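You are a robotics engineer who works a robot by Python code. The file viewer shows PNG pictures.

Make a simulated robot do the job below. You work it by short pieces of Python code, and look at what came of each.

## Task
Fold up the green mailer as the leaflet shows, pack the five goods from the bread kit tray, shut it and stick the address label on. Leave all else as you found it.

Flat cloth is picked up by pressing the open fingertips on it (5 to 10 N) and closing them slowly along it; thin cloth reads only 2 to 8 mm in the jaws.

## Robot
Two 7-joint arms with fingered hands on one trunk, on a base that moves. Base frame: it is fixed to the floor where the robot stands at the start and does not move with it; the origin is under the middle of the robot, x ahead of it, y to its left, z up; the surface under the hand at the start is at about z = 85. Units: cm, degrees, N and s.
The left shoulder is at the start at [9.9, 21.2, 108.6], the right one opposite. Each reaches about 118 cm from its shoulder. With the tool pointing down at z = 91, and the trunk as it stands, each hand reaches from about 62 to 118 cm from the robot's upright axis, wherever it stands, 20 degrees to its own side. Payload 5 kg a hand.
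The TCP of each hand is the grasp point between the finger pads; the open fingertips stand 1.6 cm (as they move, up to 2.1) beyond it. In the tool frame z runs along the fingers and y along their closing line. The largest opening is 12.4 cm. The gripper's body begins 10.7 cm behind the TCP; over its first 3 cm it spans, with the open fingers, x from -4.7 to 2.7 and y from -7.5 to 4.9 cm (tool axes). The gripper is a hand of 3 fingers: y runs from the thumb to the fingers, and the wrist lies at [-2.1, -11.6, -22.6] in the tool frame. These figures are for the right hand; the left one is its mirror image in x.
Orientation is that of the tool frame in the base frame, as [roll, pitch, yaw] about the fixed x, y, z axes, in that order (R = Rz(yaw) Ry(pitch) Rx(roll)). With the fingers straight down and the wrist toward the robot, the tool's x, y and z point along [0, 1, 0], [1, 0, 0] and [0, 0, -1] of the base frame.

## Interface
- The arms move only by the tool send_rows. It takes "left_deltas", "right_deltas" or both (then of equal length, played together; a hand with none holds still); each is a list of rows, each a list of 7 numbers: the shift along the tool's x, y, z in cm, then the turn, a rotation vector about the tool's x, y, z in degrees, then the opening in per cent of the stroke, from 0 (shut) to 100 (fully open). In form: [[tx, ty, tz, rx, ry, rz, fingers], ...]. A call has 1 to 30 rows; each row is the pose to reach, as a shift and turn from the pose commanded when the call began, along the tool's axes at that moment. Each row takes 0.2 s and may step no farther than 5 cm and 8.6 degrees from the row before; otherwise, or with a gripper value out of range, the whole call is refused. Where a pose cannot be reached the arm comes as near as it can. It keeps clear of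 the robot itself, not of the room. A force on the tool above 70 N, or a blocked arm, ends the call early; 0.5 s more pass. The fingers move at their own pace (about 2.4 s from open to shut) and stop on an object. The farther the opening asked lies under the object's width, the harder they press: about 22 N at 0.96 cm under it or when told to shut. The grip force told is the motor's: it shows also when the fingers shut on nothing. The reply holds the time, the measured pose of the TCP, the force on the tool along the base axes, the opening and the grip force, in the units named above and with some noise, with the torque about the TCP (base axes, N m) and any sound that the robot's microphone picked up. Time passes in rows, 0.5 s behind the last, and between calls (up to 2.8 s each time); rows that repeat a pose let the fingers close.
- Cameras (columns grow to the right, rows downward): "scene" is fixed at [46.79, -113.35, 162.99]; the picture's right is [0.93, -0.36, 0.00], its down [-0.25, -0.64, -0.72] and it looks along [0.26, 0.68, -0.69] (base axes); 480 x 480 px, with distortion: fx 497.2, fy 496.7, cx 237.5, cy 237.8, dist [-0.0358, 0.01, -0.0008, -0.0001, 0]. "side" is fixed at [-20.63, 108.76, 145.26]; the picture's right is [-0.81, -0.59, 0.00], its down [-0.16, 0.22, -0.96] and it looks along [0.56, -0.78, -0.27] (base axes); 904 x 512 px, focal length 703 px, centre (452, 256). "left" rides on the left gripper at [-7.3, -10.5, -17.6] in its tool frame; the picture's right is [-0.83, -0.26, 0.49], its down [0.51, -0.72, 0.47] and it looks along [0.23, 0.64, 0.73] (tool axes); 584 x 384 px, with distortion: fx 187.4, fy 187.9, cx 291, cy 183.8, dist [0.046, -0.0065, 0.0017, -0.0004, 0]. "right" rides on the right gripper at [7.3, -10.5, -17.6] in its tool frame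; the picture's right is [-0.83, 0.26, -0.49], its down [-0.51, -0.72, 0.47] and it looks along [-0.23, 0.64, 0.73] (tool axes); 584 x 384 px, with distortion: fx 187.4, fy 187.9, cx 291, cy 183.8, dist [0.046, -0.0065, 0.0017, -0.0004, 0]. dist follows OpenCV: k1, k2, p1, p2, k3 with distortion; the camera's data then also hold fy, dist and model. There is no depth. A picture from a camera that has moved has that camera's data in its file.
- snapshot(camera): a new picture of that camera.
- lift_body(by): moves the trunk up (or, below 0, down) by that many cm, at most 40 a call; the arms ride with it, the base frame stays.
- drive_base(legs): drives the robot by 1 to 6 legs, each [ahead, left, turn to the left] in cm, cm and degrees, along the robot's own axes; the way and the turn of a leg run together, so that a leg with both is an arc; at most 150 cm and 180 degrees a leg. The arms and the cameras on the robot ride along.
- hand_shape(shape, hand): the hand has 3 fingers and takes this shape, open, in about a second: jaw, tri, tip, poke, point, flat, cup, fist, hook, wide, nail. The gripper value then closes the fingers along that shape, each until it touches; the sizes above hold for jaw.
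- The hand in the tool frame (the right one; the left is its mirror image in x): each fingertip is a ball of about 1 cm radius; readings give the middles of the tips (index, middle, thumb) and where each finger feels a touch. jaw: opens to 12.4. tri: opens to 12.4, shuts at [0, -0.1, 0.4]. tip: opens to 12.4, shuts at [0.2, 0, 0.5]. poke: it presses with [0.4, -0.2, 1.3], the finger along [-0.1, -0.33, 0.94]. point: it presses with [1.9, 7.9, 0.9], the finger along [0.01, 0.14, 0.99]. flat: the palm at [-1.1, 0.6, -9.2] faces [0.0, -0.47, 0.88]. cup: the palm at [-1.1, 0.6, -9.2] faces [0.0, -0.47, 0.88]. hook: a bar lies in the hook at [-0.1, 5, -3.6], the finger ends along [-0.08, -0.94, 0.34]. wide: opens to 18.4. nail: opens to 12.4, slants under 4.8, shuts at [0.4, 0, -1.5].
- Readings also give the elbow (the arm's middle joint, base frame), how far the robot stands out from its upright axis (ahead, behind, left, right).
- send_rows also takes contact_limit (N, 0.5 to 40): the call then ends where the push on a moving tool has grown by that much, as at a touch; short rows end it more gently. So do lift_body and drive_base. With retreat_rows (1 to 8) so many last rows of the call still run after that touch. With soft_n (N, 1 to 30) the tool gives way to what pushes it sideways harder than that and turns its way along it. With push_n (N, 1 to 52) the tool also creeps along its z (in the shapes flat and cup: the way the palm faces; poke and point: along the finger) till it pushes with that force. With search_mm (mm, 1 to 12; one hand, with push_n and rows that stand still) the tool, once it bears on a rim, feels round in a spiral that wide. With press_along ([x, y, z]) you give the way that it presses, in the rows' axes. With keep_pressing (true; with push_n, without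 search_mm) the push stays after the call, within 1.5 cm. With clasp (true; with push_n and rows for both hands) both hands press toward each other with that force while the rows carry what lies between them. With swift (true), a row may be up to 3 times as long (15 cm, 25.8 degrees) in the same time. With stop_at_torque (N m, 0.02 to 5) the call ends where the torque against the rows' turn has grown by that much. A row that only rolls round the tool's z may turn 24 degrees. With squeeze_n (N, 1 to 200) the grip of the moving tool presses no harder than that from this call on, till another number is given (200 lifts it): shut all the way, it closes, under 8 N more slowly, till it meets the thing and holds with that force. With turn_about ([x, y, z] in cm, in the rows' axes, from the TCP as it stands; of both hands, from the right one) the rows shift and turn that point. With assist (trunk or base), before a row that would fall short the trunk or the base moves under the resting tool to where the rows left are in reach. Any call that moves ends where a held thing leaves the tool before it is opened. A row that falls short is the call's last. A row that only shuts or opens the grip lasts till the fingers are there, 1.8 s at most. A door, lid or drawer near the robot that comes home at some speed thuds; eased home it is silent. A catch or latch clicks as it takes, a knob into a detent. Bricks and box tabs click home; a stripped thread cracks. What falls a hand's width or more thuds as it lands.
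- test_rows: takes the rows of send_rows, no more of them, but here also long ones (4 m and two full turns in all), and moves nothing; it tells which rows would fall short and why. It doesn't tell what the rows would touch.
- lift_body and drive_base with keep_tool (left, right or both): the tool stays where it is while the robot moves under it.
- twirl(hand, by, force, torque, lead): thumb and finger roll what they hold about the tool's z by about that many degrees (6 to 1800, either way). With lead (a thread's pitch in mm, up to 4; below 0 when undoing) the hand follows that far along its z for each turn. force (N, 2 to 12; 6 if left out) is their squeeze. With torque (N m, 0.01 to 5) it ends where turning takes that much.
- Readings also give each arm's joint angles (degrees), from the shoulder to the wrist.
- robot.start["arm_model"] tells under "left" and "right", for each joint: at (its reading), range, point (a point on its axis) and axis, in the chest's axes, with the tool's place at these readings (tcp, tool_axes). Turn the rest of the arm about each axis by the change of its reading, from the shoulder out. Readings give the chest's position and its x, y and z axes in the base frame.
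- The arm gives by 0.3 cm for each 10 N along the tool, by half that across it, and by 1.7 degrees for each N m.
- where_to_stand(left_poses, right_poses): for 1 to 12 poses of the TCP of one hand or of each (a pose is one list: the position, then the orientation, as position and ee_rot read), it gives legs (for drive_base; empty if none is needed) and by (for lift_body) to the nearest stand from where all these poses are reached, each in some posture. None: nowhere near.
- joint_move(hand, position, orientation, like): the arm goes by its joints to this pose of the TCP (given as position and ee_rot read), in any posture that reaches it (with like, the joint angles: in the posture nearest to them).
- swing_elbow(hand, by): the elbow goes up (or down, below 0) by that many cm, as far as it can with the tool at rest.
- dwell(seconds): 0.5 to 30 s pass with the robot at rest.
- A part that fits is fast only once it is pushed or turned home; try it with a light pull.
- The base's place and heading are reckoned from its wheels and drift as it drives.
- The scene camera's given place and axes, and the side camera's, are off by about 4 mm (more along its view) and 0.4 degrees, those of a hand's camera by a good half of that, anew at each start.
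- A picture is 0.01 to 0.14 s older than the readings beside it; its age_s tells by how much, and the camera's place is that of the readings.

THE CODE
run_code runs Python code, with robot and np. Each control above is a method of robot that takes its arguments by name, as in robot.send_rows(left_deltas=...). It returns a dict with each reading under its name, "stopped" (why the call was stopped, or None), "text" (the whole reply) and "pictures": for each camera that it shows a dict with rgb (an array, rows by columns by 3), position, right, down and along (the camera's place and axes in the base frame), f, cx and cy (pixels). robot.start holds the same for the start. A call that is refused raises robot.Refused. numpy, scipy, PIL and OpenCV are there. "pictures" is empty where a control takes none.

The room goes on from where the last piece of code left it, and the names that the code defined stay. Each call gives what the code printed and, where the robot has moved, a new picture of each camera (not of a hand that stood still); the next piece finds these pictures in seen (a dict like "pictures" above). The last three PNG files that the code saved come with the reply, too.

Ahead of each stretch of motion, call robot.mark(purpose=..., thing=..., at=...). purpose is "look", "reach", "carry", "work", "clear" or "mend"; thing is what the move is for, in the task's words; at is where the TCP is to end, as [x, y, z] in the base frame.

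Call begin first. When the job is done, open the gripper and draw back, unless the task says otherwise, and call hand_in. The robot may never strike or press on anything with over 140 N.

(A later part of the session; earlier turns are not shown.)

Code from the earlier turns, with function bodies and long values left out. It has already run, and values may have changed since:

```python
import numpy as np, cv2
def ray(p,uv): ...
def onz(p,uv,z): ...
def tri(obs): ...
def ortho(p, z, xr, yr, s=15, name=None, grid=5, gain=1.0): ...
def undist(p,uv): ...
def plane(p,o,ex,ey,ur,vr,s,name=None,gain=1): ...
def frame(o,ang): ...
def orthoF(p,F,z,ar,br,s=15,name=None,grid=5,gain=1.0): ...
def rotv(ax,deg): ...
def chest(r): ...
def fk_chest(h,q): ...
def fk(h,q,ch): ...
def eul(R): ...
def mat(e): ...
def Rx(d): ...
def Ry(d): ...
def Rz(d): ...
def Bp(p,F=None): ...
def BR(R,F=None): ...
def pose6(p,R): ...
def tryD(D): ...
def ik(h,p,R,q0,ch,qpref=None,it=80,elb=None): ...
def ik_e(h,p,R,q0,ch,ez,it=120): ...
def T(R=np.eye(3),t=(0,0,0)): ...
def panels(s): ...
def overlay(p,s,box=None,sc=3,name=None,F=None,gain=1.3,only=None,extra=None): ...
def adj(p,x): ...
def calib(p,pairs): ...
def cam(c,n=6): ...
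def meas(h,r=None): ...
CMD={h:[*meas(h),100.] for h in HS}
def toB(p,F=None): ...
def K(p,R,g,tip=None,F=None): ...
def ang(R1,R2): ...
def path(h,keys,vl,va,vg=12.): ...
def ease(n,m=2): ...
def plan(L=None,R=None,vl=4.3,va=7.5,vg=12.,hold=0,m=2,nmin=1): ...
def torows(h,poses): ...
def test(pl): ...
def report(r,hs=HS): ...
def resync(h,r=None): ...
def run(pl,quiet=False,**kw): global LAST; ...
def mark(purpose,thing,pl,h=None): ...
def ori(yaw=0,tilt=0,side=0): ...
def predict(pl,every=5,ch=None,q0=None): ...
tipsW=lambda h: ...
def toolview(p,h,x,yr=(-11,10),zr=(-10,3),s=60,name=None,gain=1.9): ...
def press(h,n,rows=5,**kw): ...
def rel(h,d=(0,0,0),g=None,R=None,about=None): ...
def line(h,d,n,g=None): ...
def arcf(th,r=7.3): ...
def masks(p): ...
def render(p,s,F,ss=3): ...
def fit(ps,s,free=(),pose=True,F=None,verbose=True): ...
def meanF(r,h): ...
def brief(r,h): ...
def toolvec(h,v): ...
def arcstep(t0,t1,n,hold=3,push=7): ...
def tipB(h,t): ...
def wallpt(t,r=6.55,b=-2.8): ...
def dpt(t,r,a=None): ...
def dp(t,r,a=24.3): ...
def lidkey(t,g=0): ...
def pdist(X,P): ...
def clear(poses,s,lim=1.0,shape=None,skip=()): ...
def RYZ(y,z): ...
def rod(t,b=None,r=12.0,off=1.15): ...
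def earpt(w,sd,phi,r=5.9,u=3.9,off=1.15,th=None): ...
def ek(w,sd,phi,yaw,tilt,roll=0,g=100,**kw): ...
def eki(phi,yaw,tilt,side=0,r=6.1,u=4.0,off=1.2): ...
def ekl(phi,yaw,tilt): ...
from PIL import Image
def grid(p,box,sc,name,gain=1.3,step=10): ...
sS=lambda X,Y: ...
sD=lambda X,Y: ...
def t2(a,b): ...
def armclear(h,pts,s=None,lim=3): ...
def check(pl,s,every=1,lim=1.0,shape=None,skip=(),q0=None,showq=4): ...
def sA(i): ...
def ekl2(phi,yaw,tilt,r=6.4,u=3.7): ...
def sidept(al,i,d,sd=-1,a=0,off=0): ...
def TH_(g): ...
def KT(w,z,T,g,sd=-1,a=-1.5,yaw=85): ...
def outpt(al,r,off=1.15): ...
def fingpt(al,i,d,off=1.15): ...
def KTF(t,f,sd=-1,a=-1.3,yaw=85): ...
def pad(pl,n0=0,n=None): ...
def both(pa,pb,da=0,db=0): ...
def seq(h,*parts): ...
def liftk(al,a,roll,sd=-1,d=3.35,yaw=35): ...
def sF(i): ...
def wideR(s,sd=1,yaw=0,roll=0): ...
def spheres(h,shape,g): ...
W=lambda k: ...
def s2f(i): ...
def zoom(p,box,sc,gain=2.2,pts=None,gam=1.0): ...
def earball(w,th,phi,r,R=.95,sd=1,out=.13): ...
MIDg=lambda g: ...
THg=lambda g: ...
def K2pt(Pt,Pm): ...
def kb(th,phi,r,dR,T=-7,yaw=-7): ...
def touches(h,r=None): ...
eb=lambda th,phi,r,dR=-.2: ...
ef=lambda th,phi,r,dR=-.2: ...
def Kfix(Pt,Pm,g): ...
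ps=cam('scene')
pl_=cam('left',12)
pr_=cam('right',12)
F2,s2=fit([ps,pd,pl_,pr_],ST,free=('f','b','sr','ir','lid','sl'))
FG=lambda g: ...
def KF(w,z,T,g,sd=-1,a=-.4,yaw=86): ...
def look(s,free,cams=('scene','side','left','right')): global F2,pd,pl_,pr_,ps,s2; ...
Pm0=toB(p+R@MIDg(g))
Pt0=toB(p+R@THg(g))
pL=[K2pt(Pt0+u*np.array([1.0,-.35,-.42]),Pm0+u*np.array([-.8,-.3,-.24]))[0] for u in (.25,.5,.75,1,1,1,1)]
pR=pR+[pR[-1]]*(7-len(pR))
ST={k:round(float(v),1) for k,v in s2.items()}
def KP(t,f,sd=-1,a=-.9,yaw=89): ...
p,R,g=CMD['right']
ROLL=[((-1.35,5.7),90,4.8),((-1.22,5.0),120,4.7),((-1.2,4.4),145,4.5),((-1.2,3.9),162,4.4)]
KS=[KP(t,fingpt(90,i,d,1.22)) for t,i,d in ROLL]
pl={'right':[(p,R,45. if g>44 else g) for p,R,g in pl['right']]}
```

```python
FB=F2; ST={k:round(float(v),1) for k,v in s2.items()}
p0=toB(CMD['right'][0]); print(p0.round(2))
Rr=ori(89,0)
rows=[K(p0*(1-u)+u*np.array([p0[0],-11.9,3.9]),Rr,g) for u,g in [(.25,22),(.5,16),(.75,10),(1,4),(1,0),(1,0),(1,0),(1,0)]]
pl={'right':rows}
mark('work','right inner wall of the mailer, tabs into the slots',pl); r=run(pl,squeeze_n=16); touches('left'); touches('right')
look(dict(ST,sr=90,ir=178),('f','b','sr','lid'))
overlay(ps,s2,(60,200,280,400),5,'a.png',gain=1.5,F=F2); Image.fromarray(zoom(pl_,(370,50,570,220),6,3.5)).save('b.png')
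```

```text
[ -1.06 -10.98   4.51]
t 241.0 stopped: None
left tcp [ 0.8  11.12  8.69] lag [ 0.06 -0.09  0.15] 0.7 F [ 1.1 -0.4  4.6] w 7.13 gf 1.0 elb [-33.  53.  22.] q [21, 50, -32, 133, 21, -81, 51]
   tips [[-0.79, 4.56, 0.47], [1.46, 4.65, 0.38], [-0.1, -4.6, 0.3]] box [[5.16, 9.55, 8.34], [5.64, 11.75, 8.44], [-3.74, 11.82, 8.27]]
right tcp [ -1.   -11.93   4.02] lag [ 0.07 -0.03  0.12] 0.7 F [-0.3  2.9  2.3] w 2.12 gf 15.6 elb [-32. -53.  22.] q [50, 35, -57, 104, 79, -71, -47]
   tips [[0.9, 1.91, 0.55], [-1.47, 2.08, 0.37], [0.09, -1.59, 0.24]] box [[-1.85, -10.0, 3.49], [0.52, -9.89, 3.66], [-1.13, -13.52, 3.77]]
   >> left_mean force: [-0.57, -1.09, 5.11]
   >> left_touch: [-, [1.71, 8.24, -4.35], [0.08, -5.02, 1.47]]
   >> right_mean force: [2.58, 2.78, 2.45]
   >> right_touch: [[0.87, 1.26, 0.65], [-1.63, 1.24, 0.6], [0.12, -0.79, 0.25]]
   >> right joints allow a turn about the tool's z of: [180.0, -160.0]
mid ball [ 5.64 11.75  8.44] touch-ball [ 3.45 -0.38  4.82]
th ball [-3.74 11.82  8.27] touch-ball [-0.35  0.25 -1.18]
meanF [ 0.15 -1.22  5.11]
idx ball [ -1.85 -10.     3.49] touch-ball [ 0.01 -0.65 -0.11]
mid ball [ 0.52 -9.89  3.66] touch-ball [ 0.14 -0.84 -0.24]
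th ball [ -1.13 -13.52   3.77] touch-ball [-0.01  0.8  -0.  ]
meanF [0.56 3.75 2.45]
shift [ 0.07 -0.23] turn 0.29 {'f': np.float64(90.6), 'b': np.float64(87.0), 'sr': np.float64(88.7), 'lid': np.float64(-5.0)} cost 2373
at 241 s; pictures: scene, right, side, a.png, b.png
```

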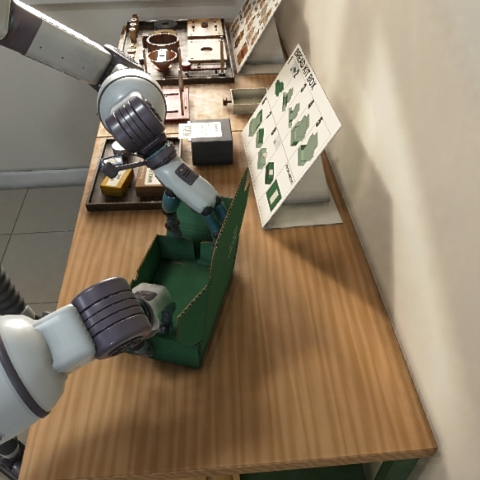

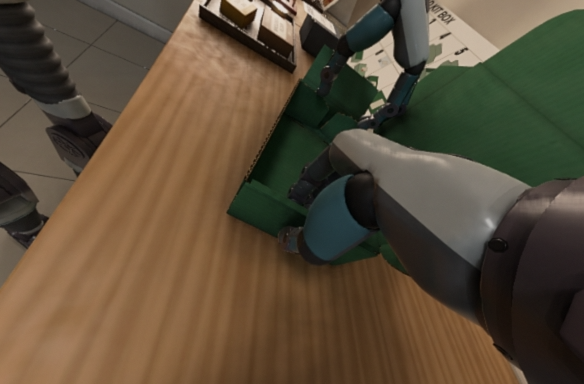

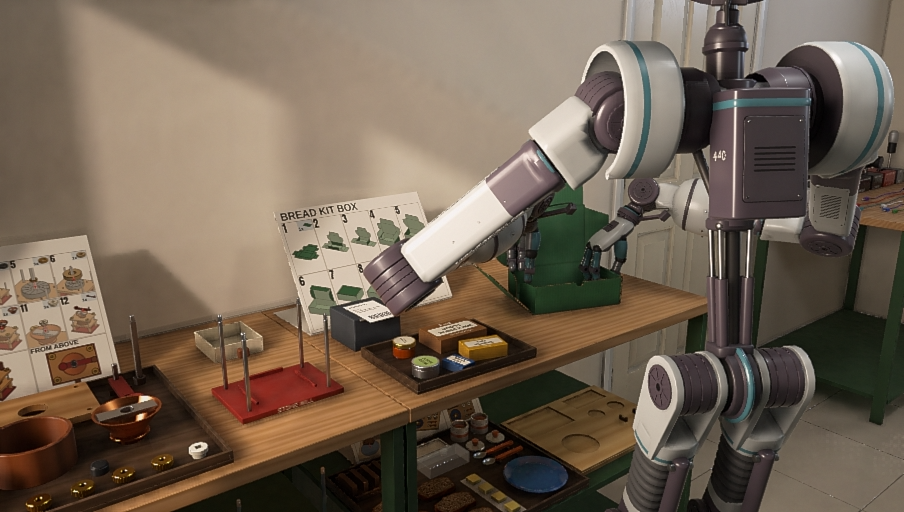

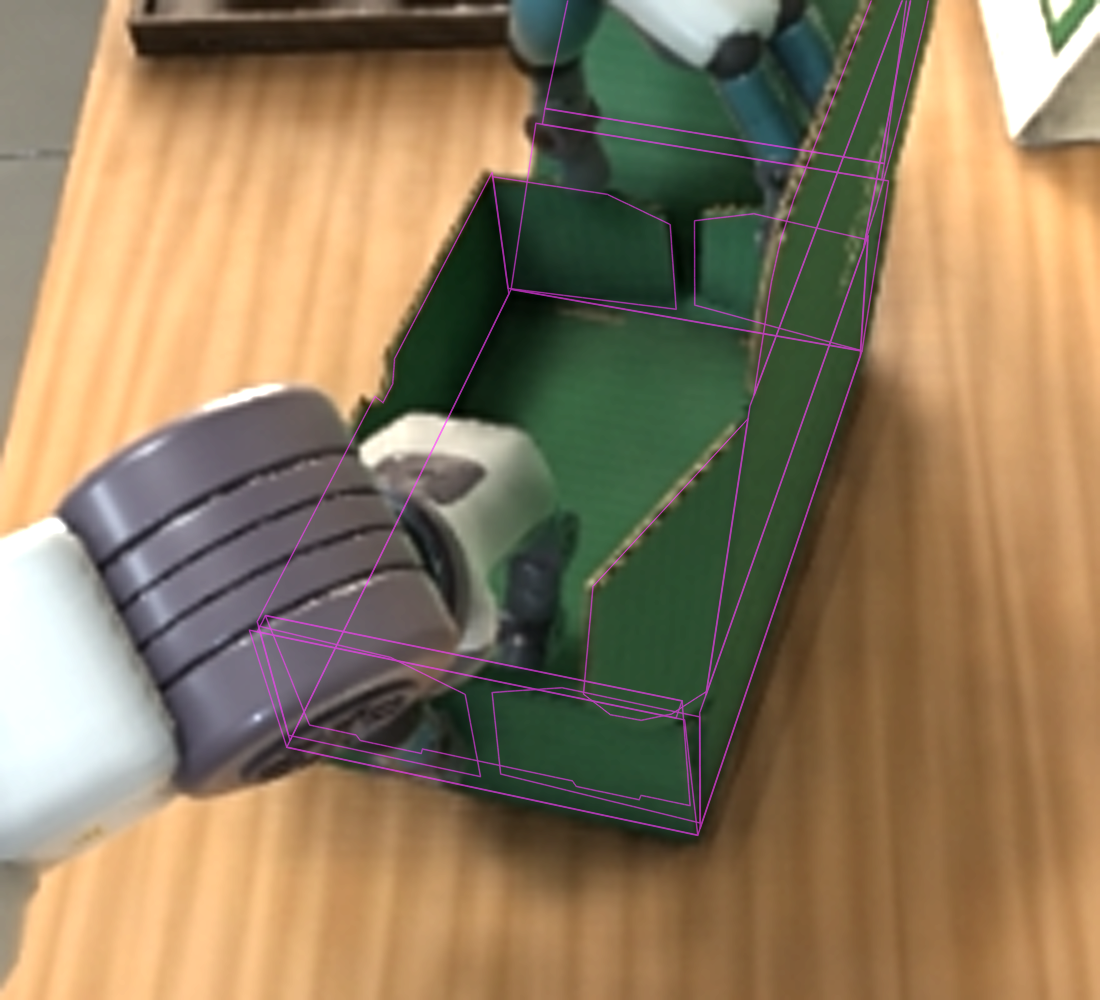

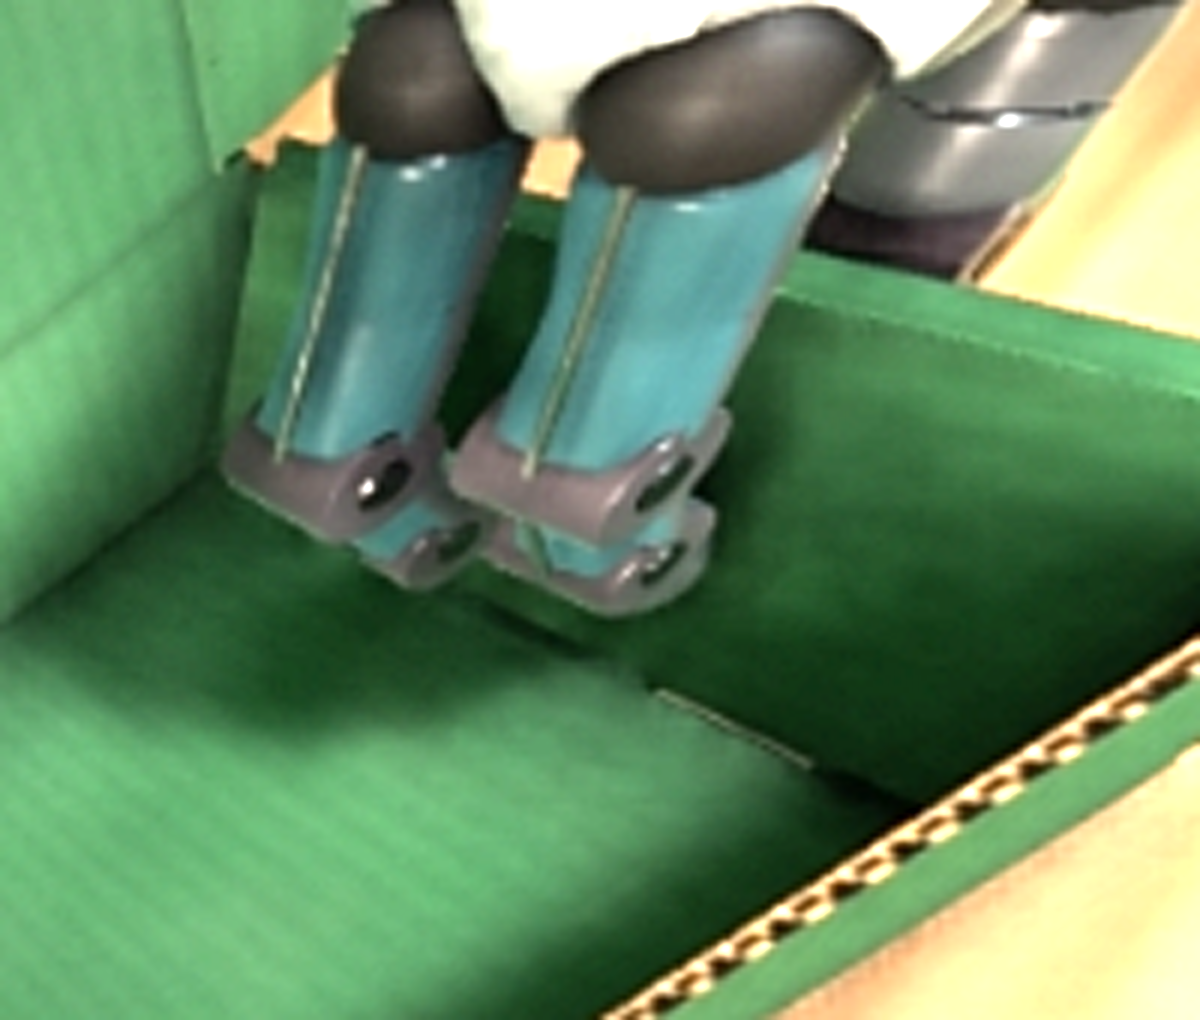

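```python
FB=F2; ST={k:round(float(v),1) for k,v in s2.items()}
p0=toB(CMD['right'][0]); print(p0.round(2))
rows=[K(p0+np.array([0,-.35*u,.3*v]),ori(89,9*v),0) for u,v in [(0,.33),(.2,.67),(.5,1),(.8,1),(1,1),(1,1),(1,1)]]
pl={'right':rows}
mark('work','right inner wall of the mailer, tabs into the slots',pl); r=run(pl,squeeze_n=200); touches('left'); touches('right')
look(dict(ST,sr=90,ir=178),('f','b','sr','lid'))
Image.fromarray(zoom(pl_,(370,50,570,220),6,3.5)).save('b.png'); Image.fromarray(zoom(pr_,(200,130,420,310),5,3)).save('a.png')
```

```text
[ -1.2  -11.66   3.9 ]
t 242.9 stopped: None
left tcp [ 0.87 11.37  8.78] lag [ 0.15 -0.07  0.24] 0.6 F [ 1.5 -0.1  4.6] w 7.38 gf 0.1 elb [-33.  53.  22.] q [21, 51, -32, 133, 21, -81, 51]
   tips [[-0.79, 4.56, 0.47], [1.56, 4.75, 0.52], [-0.04, -4.87, 0.39]] box [[5.23, 9.79, 8.43], [5.84, 12.07, 8.4], [-3.92, 12.2, 8.25]]
right tcp [ -1.09 -12.18   4.23] lag [ 0.1  -0.16  0.03] 0.2 F [-1.2  1.9 -0.6] w 1.59 gf 21.8 elb [-35. -53.  21.] q [47, 37, -53, 102, 87, -68, -55]
   tips [[0.88, 1.43, 0.43], [-1.46, 1.59, 0.32], [0.16, -1.03, 0.16]] box [[-1.94, -10.68, 4.03], [0.4, -10.58, 4.17], [-1.27, -13.16, 3.91]]
   >> left_mean force: [1.56, -0.82, 5.13]
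   >> left_touch: [-, [1.96, 4.66, 1.61], [0.17, -5.32, 1.43]]
   >> right_mean force: [0.63, 0.86, -0.28]
   >> right_touch: [[0.92, 0.73, 0.34], [-1.51, 0.83, 0.14], [0.14, -0.22, 0.16]]
   >> right joints allow a turn about the tool's z of: [140.0, -150.0]
mid ball [ 5.84 12.07  8.4 ] touch-ball [ 0.01  0.41 -1.09]
th ball [-3.92 12.2   8.25] touch-ball [-0.38  0.29 -1.05]
meanF [1.75 0.2  5.13]
idx ball [ -1.94 -10.68   4.03] touch-ball [-0.05 -0.7  -0.02]
mid ball [  0.4  -10.58   4.17] touch-ball [ 0.03 -0.78  0.06]
th ball [ -1.27 -13.16   3.91] touch-ball [0.04 0.8  0.13]
meanF [ 0.04  1.07 -0.28]
shift [-0.07  0.33] turn 0.26 {'f': np.float64(90.0), 'b': np.float64(84.2), 'sr': np.float64(85.9), 'lid': np.float64(-1.1)} cost 3498
at 243 s; pictures: scene, right, side, b.png, a.png
```

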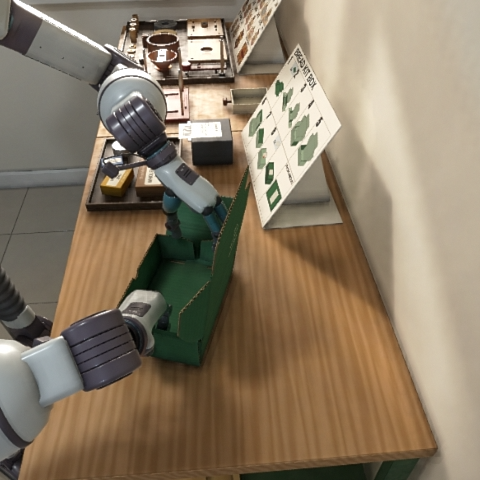

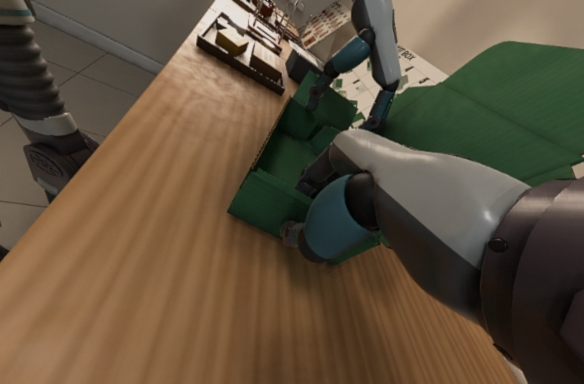

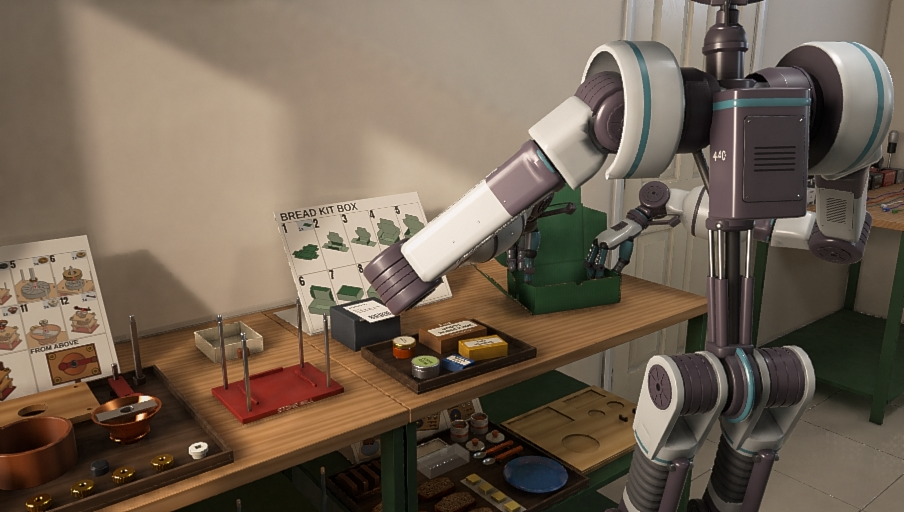

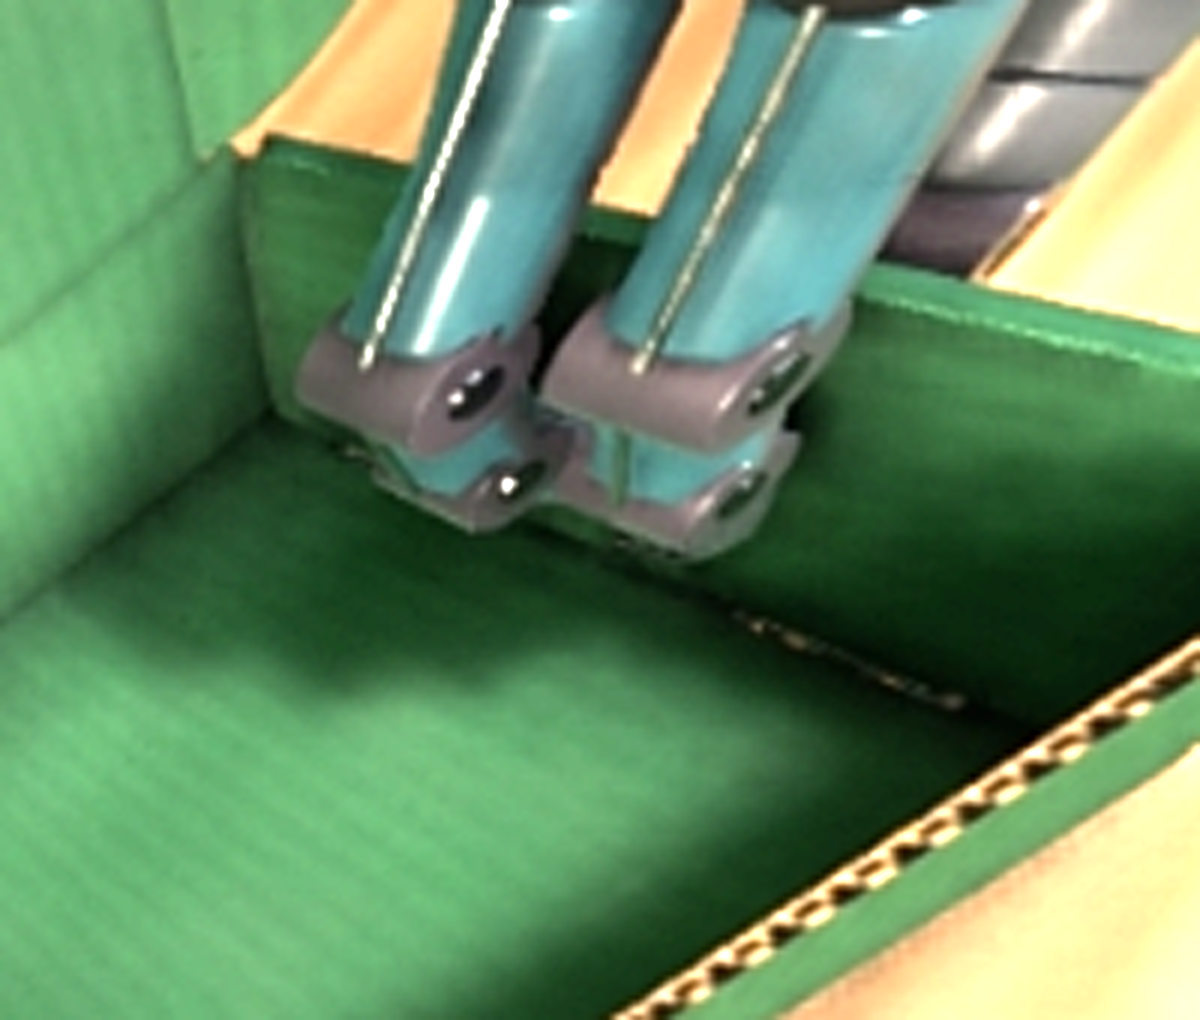

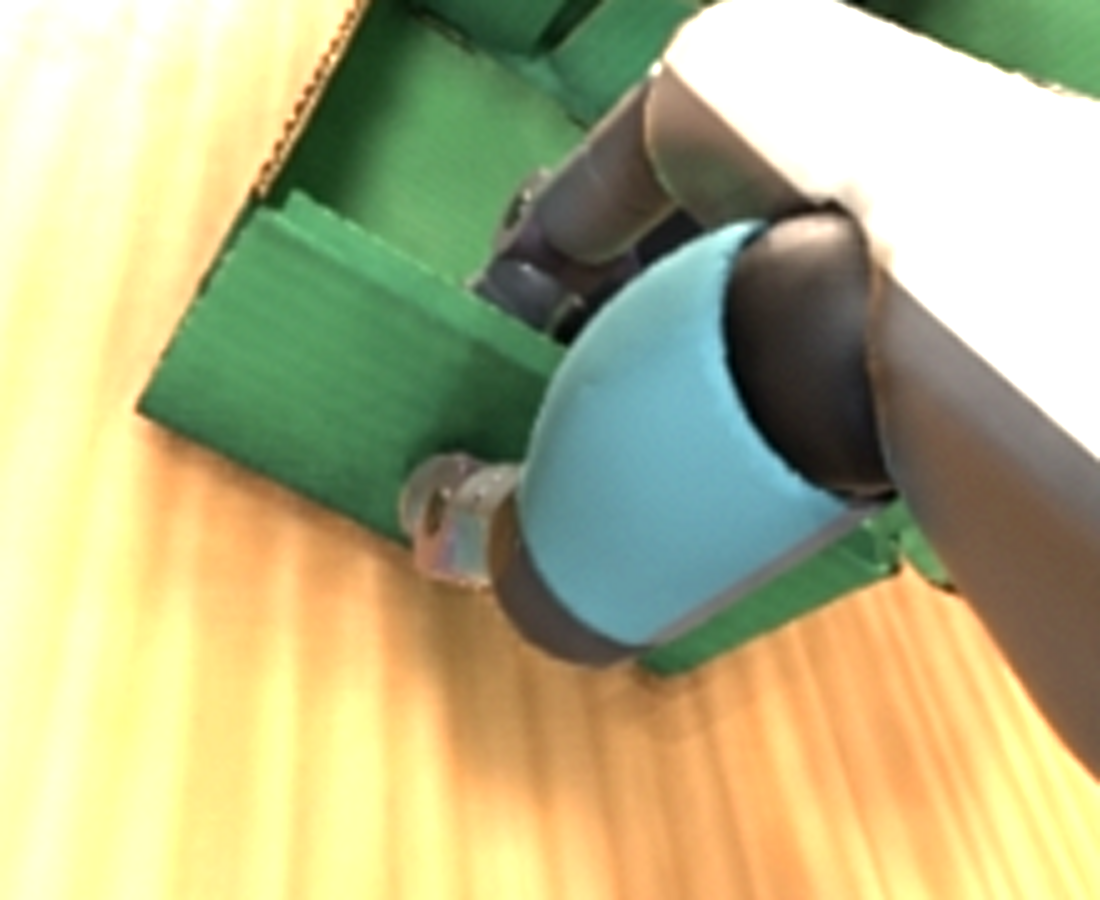

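```python
print([l for l in r['text'].split('\n') if 'ound' in l or 'click' in l])
p0=toB(CMD['right'][0]); print(p0.round(2))
rows=[K(p0+np.array([0,.35*u,-.75*u]),ori(89,9-16*u),0) for u in (.2,.4,.6,.8,1,1,1,1)]
pl={'right':rows}
mark('work','right inner wall of the mailer, tabs into the slots',pl); r=run(pl); touches('left'); touches('right')
look(dict(ST,sr=90,ir=178),('f','b','sr','lid'))
Image.fromarray(zoom(pl_,(370,50,570,220),6,3.5)).save('b.png'); Image.fromarray(zoom(pr_,(200,130,420,310),5,3)).save('a.png')
```

```text
[]
[ -1.2  -12.01   4.2 ]
t 244.9 stopped: None
left tcp [ 0.83 11.38  8.79] lag [ 0.11 -0.06  0.25] 0.9 F [ 1.3 -1.6  5.3] w 7.38 gf 0.0 elb [-33.  53.  21.] q [21, 50, -32, 133, 21, -81, 51]
   tips [[-0.79, 4.56, 0.47], [1.61, 4.71, 0.55], [-0.04, -4.89, 0.29]] box [[5.19, 9.81, 8.43], [5.76, 12.14, 8.37], [-3.98, 12.2, 8.38]]
right tcp [ -1.15 -11.82   3.84] lag [ 0.04 -0.16  0.39] 0.3 F [ 1.7 -2.7 12.1] w 1.27 gf 22.0 elb [-31. -51.  24.] q [53, 34, -60, 104, 74, -76, -42]
   tips [[0.81, 1.09, 0.34], [-1.49, 1.33, 0.33], [-0.08, -1.33, 0.19]] box [[-1.94, -10.76, 3.37], [0.36, -10.57, 3.36], [-1.1, -13.16, 3.81]]
   >> left_mean force: [-0.07, -1.97, 6.44]
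   >> left_touch: [-, [1.97, 4.63, 1.65], [0.13, -5.39, 1.54]]
   >> right_mean force: [-0.54, -2.81, 12.16]
   >> right_touch: [[0.75, 0.45, 0.35], [-1.52, 0.49, 0.31], [0.0, -0.4, 0.05]]
   >> right joints allow a turn about the tool's z of: [180.0, -160.0]
mid ball [ 5.76 12.14  8.37] touch-ball [ 0.01  0.37 -1.1 ]
th ball [-3.98 12.2   8.38] touch-ball [-0.43  0.26 -1.26]
meanF [ 1.05 -1.67  6.44]
idx ball [ -1.94 -10.76   3.37] touch-ball [ 0.05 -0.64  0.07]
mid ball [  0.36 -10.57   3.36] touch-ball [ 0.01 -0.83  0.12]
th ball [ -1.1  -13.16   3.81] touch-ball [-0.06  0.94  0.03]
meanF [ 1.13 -2.63 12.16]
shift [-0.11  0.16] turn 0.45 {'f': np.float64(91.1), 'b': np.float64(87.6), 'sr': np.float64(89.3), 'lid': np.float64(-6.5)} cost 3106
at 245 s; pictures: scene, right, side, b.png, a.png
```

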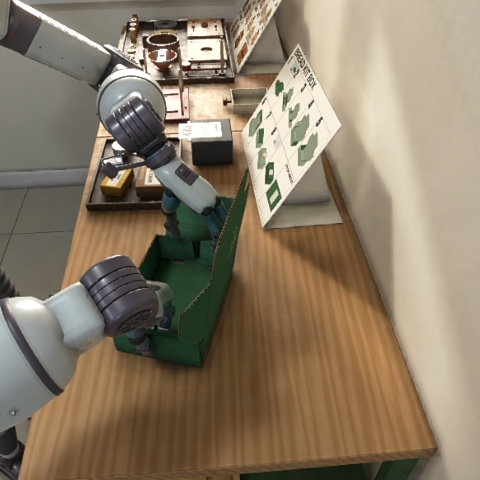

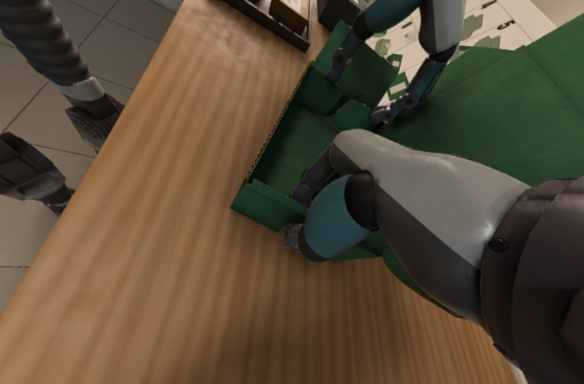

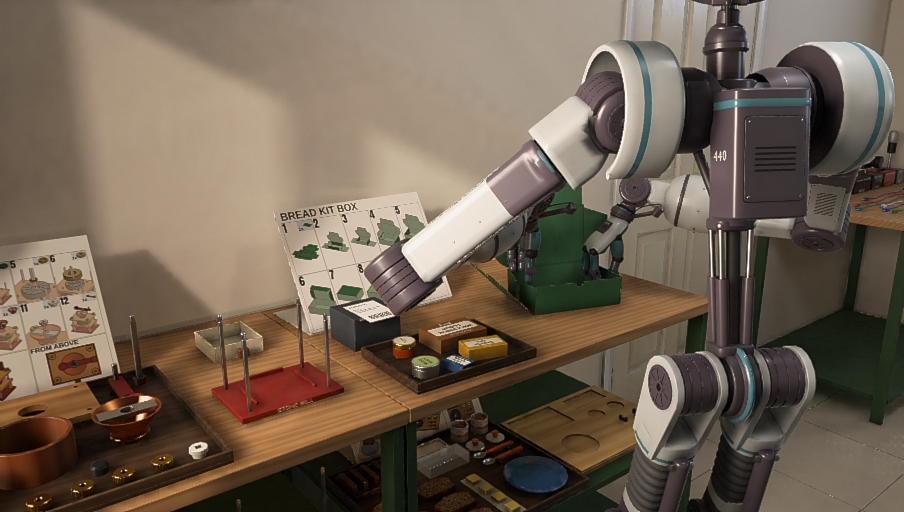

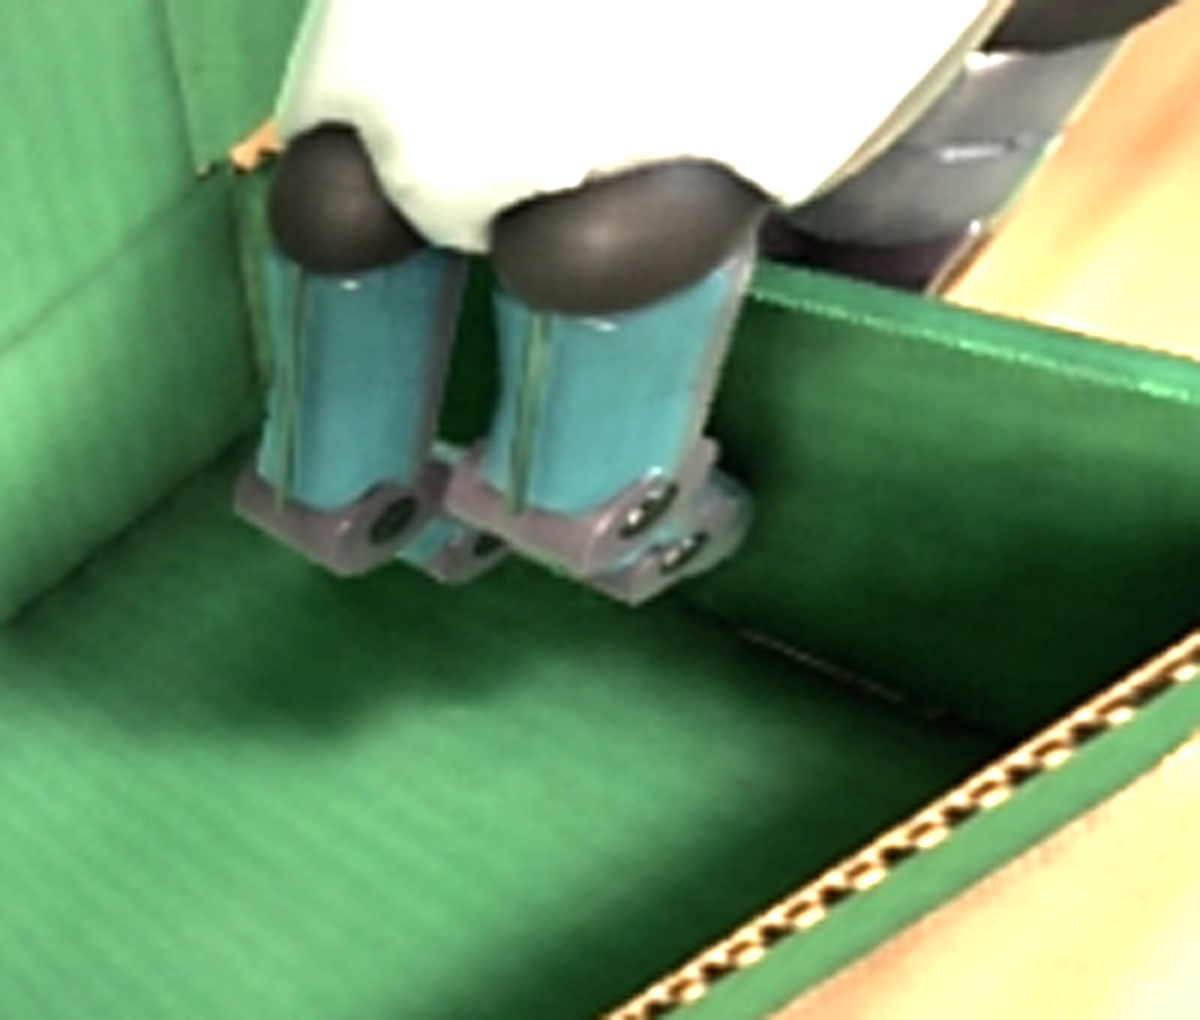

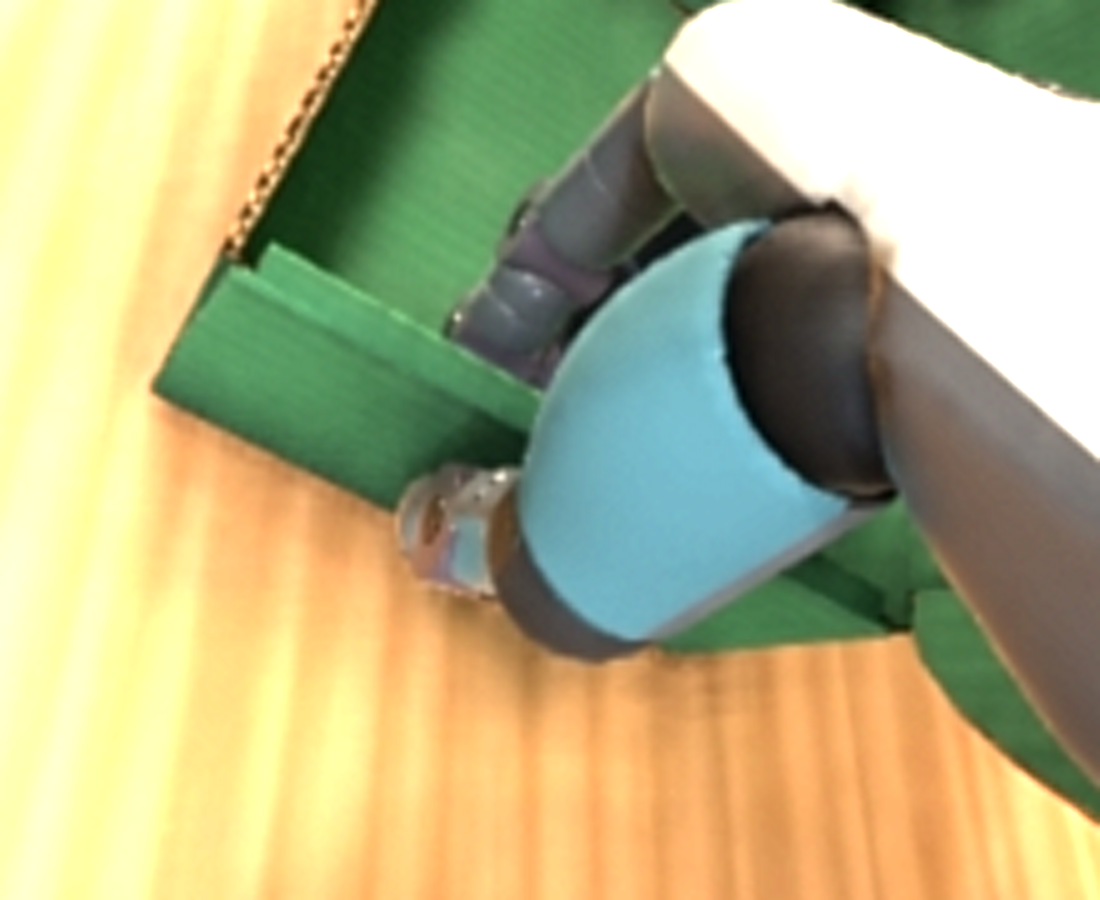

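```python
print(r['text'])
FB=F2; ST={k:round(float(v),1) for k,v in s2.items()}
pl_=cam('left',40)
pts=[(a,b,z) for a in (-5.7,-2.7) for b,z in ((-11.35,.3),(-11.85,.3),(-11.35,1.3))]+[(a,-11.35,7.65) for a in (-7,-5,-3)]
Image.fromarray(np.vstack([zoom(pl_,(470,135,550,185),16,7),zoom(pl_,(470,135,550,185),16,7,pts)])).save('b.png')
pd=cam('side',30); Image.fromarray(zoom(pd,(560,255,635,320),16,4)).save('a.png')
```

```text
clock: 244.9
left_position: [65.46, -40.9, 93.79]
left_ee_rot: [178.6, -0.4, 45.8]
left_wrist_force: [0.2, -2.1, 5.3]
left_mean force: [-0.07, -1.97, 6.44]
left_torque: [0.09, 0.06, 0.03]
left_width: 7.38
left_gripper_force: 0.0
left_shape: wide
left_fingertips: [[-0.79, 4.56, 0.47], [1.61, 4.71, 0.55], [-0.04, -4.89, 0.29]]
left_touch: [-, [1.97, 4.63, 1.65], [0.13, -5.39, 1.54]]
left_joint angles: [21.2, 50.5, -31.5, 132.8, 20.9, -81.2, 51.1]
left_elbow: [60.95, 12.05, 106.33]
right_position: [50.81, -59.0, 88.84]
right_ee_rot: [-173.2, 0.1, 144.7]
right_wrist_force: [-0.1, -3.2, 12.1]
right_mean force: [-0.54, -2.81, 12.16]
right_torque: [0.06, 0.0, -0.03]
right_width: 1.27
right_gripper_force: 22.0
right_shape: jaw
right_fingertips: [[0.81, 1.09, 0.34], [-1.49, 1.33, 0.33], [-0.08, -1.33, 0.19]]
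right_touch: [[0.75, 0.45, 0.35], [-1.52, 0.49, 0.31], [0.0, -0.4, 0.05]]
right_joint angles: [53.1, 33.6, -60.4, 104.4, 73.9, -75.5, -42.3]
right_elbow: [4.22, -75.04, 108.53]
right joints allow a turn about the tool's z of: [180.0, -160.0]
trunk travel left (down, up): [-55.4, 1.0]
robot x, y, heading: [13.47, -21.09, -44.3]
stands out: [63.3, 26.0, 66.1, 54.2]
chest position: [12.52, -20.3, 137.38]
chest axes: [[0.7053, -0.6909, -0.1588], [0.6999, 0.7143, 0.0005], [0.1131, -0.1115, 0.9873]]
at 245 s; pictures: b.png, a.png
```

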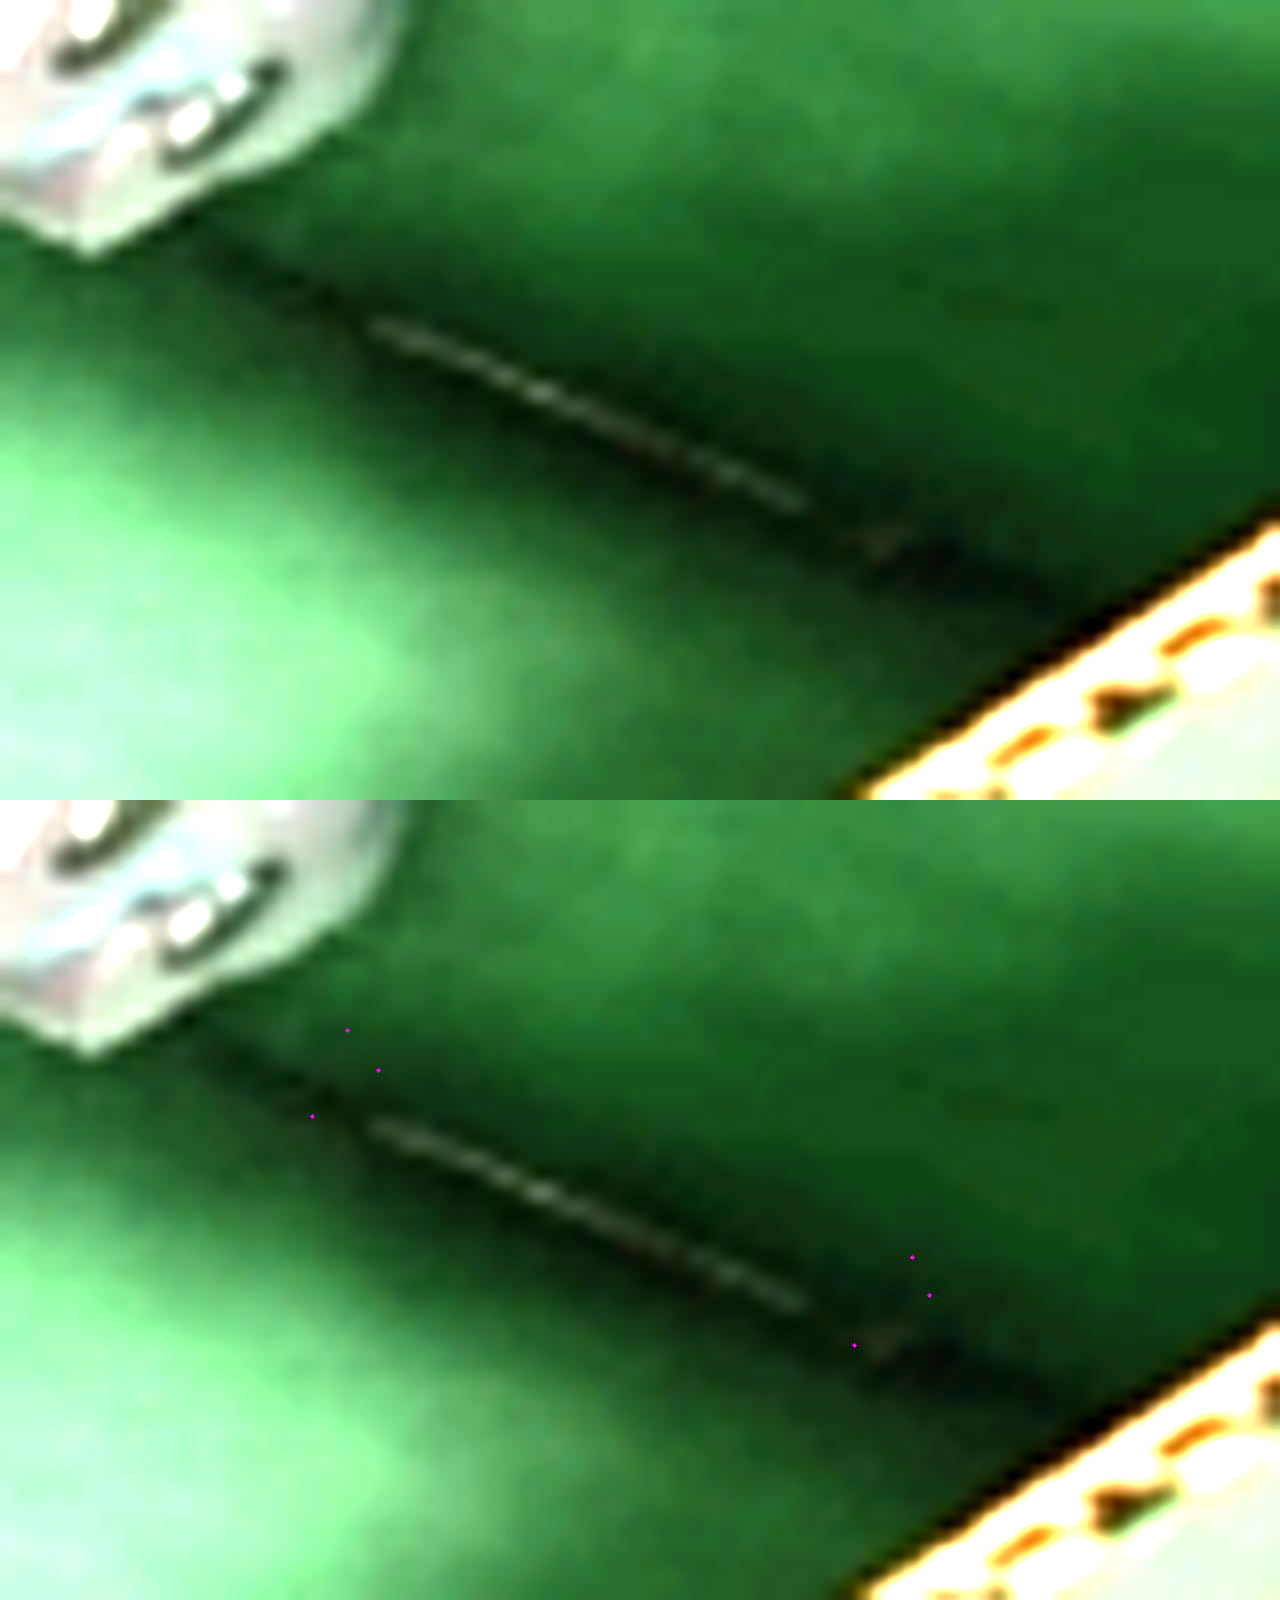

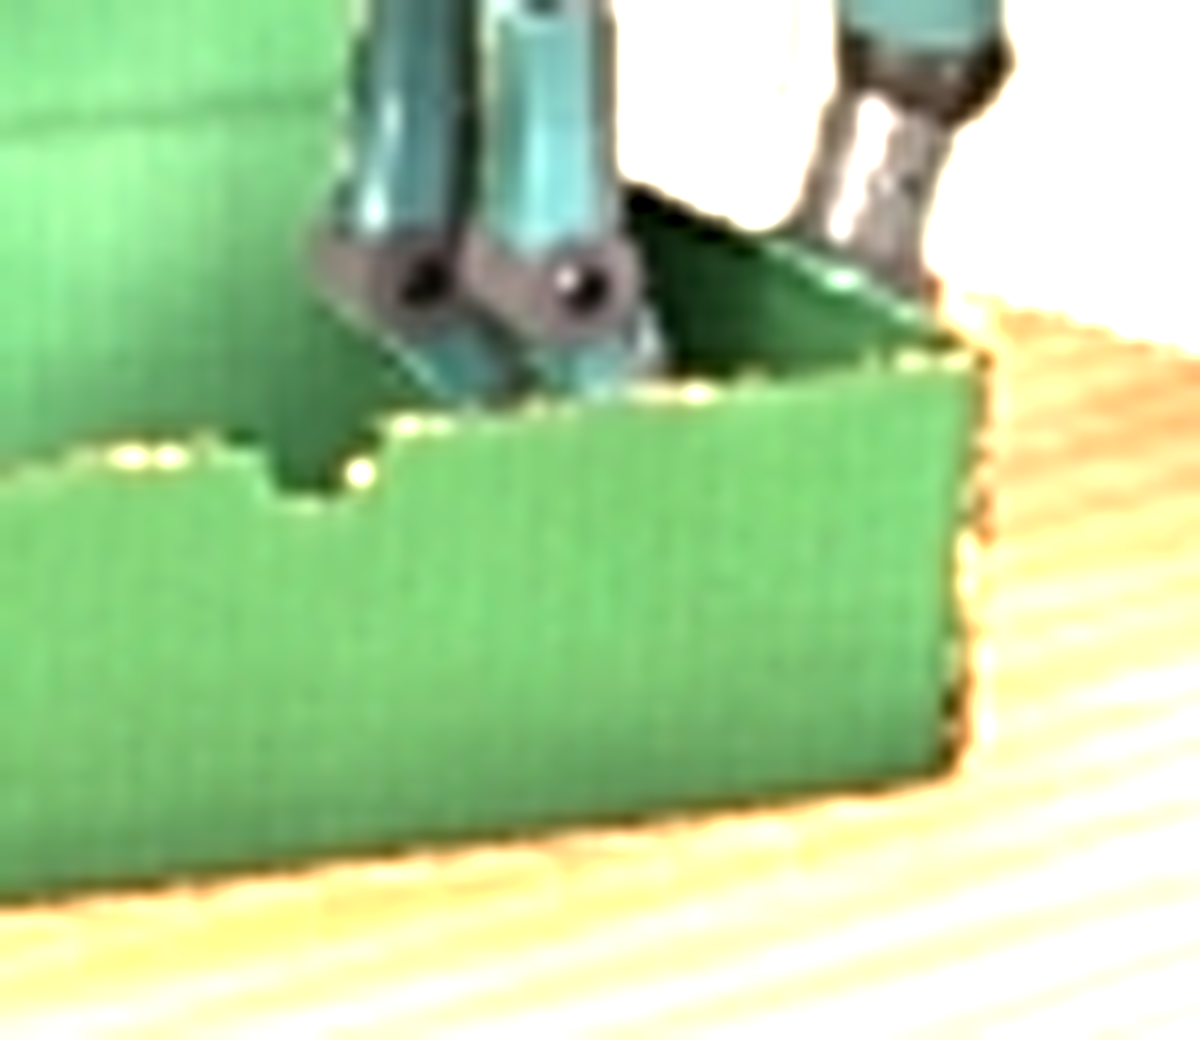

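```python
p0=toB(CMD['right'][0]); print(p0.round(2))
rows=[K(p0+np.array([0,.15*u,-.5*u]),ori(89,-7-8*u),0) for u in (.2,.4,.6,.8,1,1,1,1)]
pl={'right':rows}
mark('work','right inner wall of the mailer, tabs into the slots',pl); r=run(pl); touches('left'); touches('right')
pl_=cam('left',30)
Image.fromarray(np.vstack([zoom(pl_,(470,135,550,185),16,7),zoom(pl_,(470,135,550,185),16,7,pts)])).save('b.png')
```

```text
[ -1.17 -11.81   3.45]
t 246.5 stopped: None
left tcp [ 0.97 11.22  8.83] lag [ 0.05 -0.06  0.29] 0.9 F [ 0.9 -1.1  4.3] w 7.57 gf 0.1 elb [-32.  53.  21.] q [21, 50, -32, 133, 21, -81, 51]
   tips [[-0.79, 4.56, 0.47], [1.61, 4.71, 0.55], [-0.05, -4.86, 0.43]] box [[5.32, 9.61, 8.47], [5.91, 11.94, 8.41], [-3.81, 12.06, 8.28]]
right tcp [ -1.16 -11.67   3.71] lag [ 0.01 -0.01  0.76] 0.2 F [-0.4 -4.7 16.9] w 1.31 gf 21.4 elb [-29. -50.  24.] q [56, 31, -64, 104, 69, -81, -38]
   tips [[0.8, 0.99, 0.26], [-1.5, 1.07, 0.25], [-0.03, -1.49, 0.17]] box [[-1.94, -10.77, 3.2], [0.36, -10.73, 3.2], [-1.16, -13.16, 3.93]]
   >> left_mean force: [-0.43, -1.39, 5.38]
   >> left_touch: [-, -, [0.12, -5.38, 1.59]]
   >> right_mean force: [-3.42, -3.48, 18.27]
   >> right_touch: [[0.65, 0.32, 0.43], [-1.46, 0.34, 0.39], [0.19, -0.71, 0.01]]
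   >> right joints allow a turn about the tool's z of: [170.0, -140.0]
th ball [-3.81 12.06  8.28] touch-ball [-0.45  0.27 -1.17]
meanF [ 0.41 -1.4   5.38]
idx ball [ -1.94 -10.77   3.2 ] touch-ball [ 0.14 -0.69  0.01]
mid ball [  0.36 -10.73   3.2 ] touch-ball [-0.05 -0.74  0.05]
th ball [ -1.16 -13.16   3.93] touch-ball [-0.21  0.8  -0.04]
meanF [-0.92 -4.79 18.27]
at 247 s; pictures: scene, right, side, b.png
```

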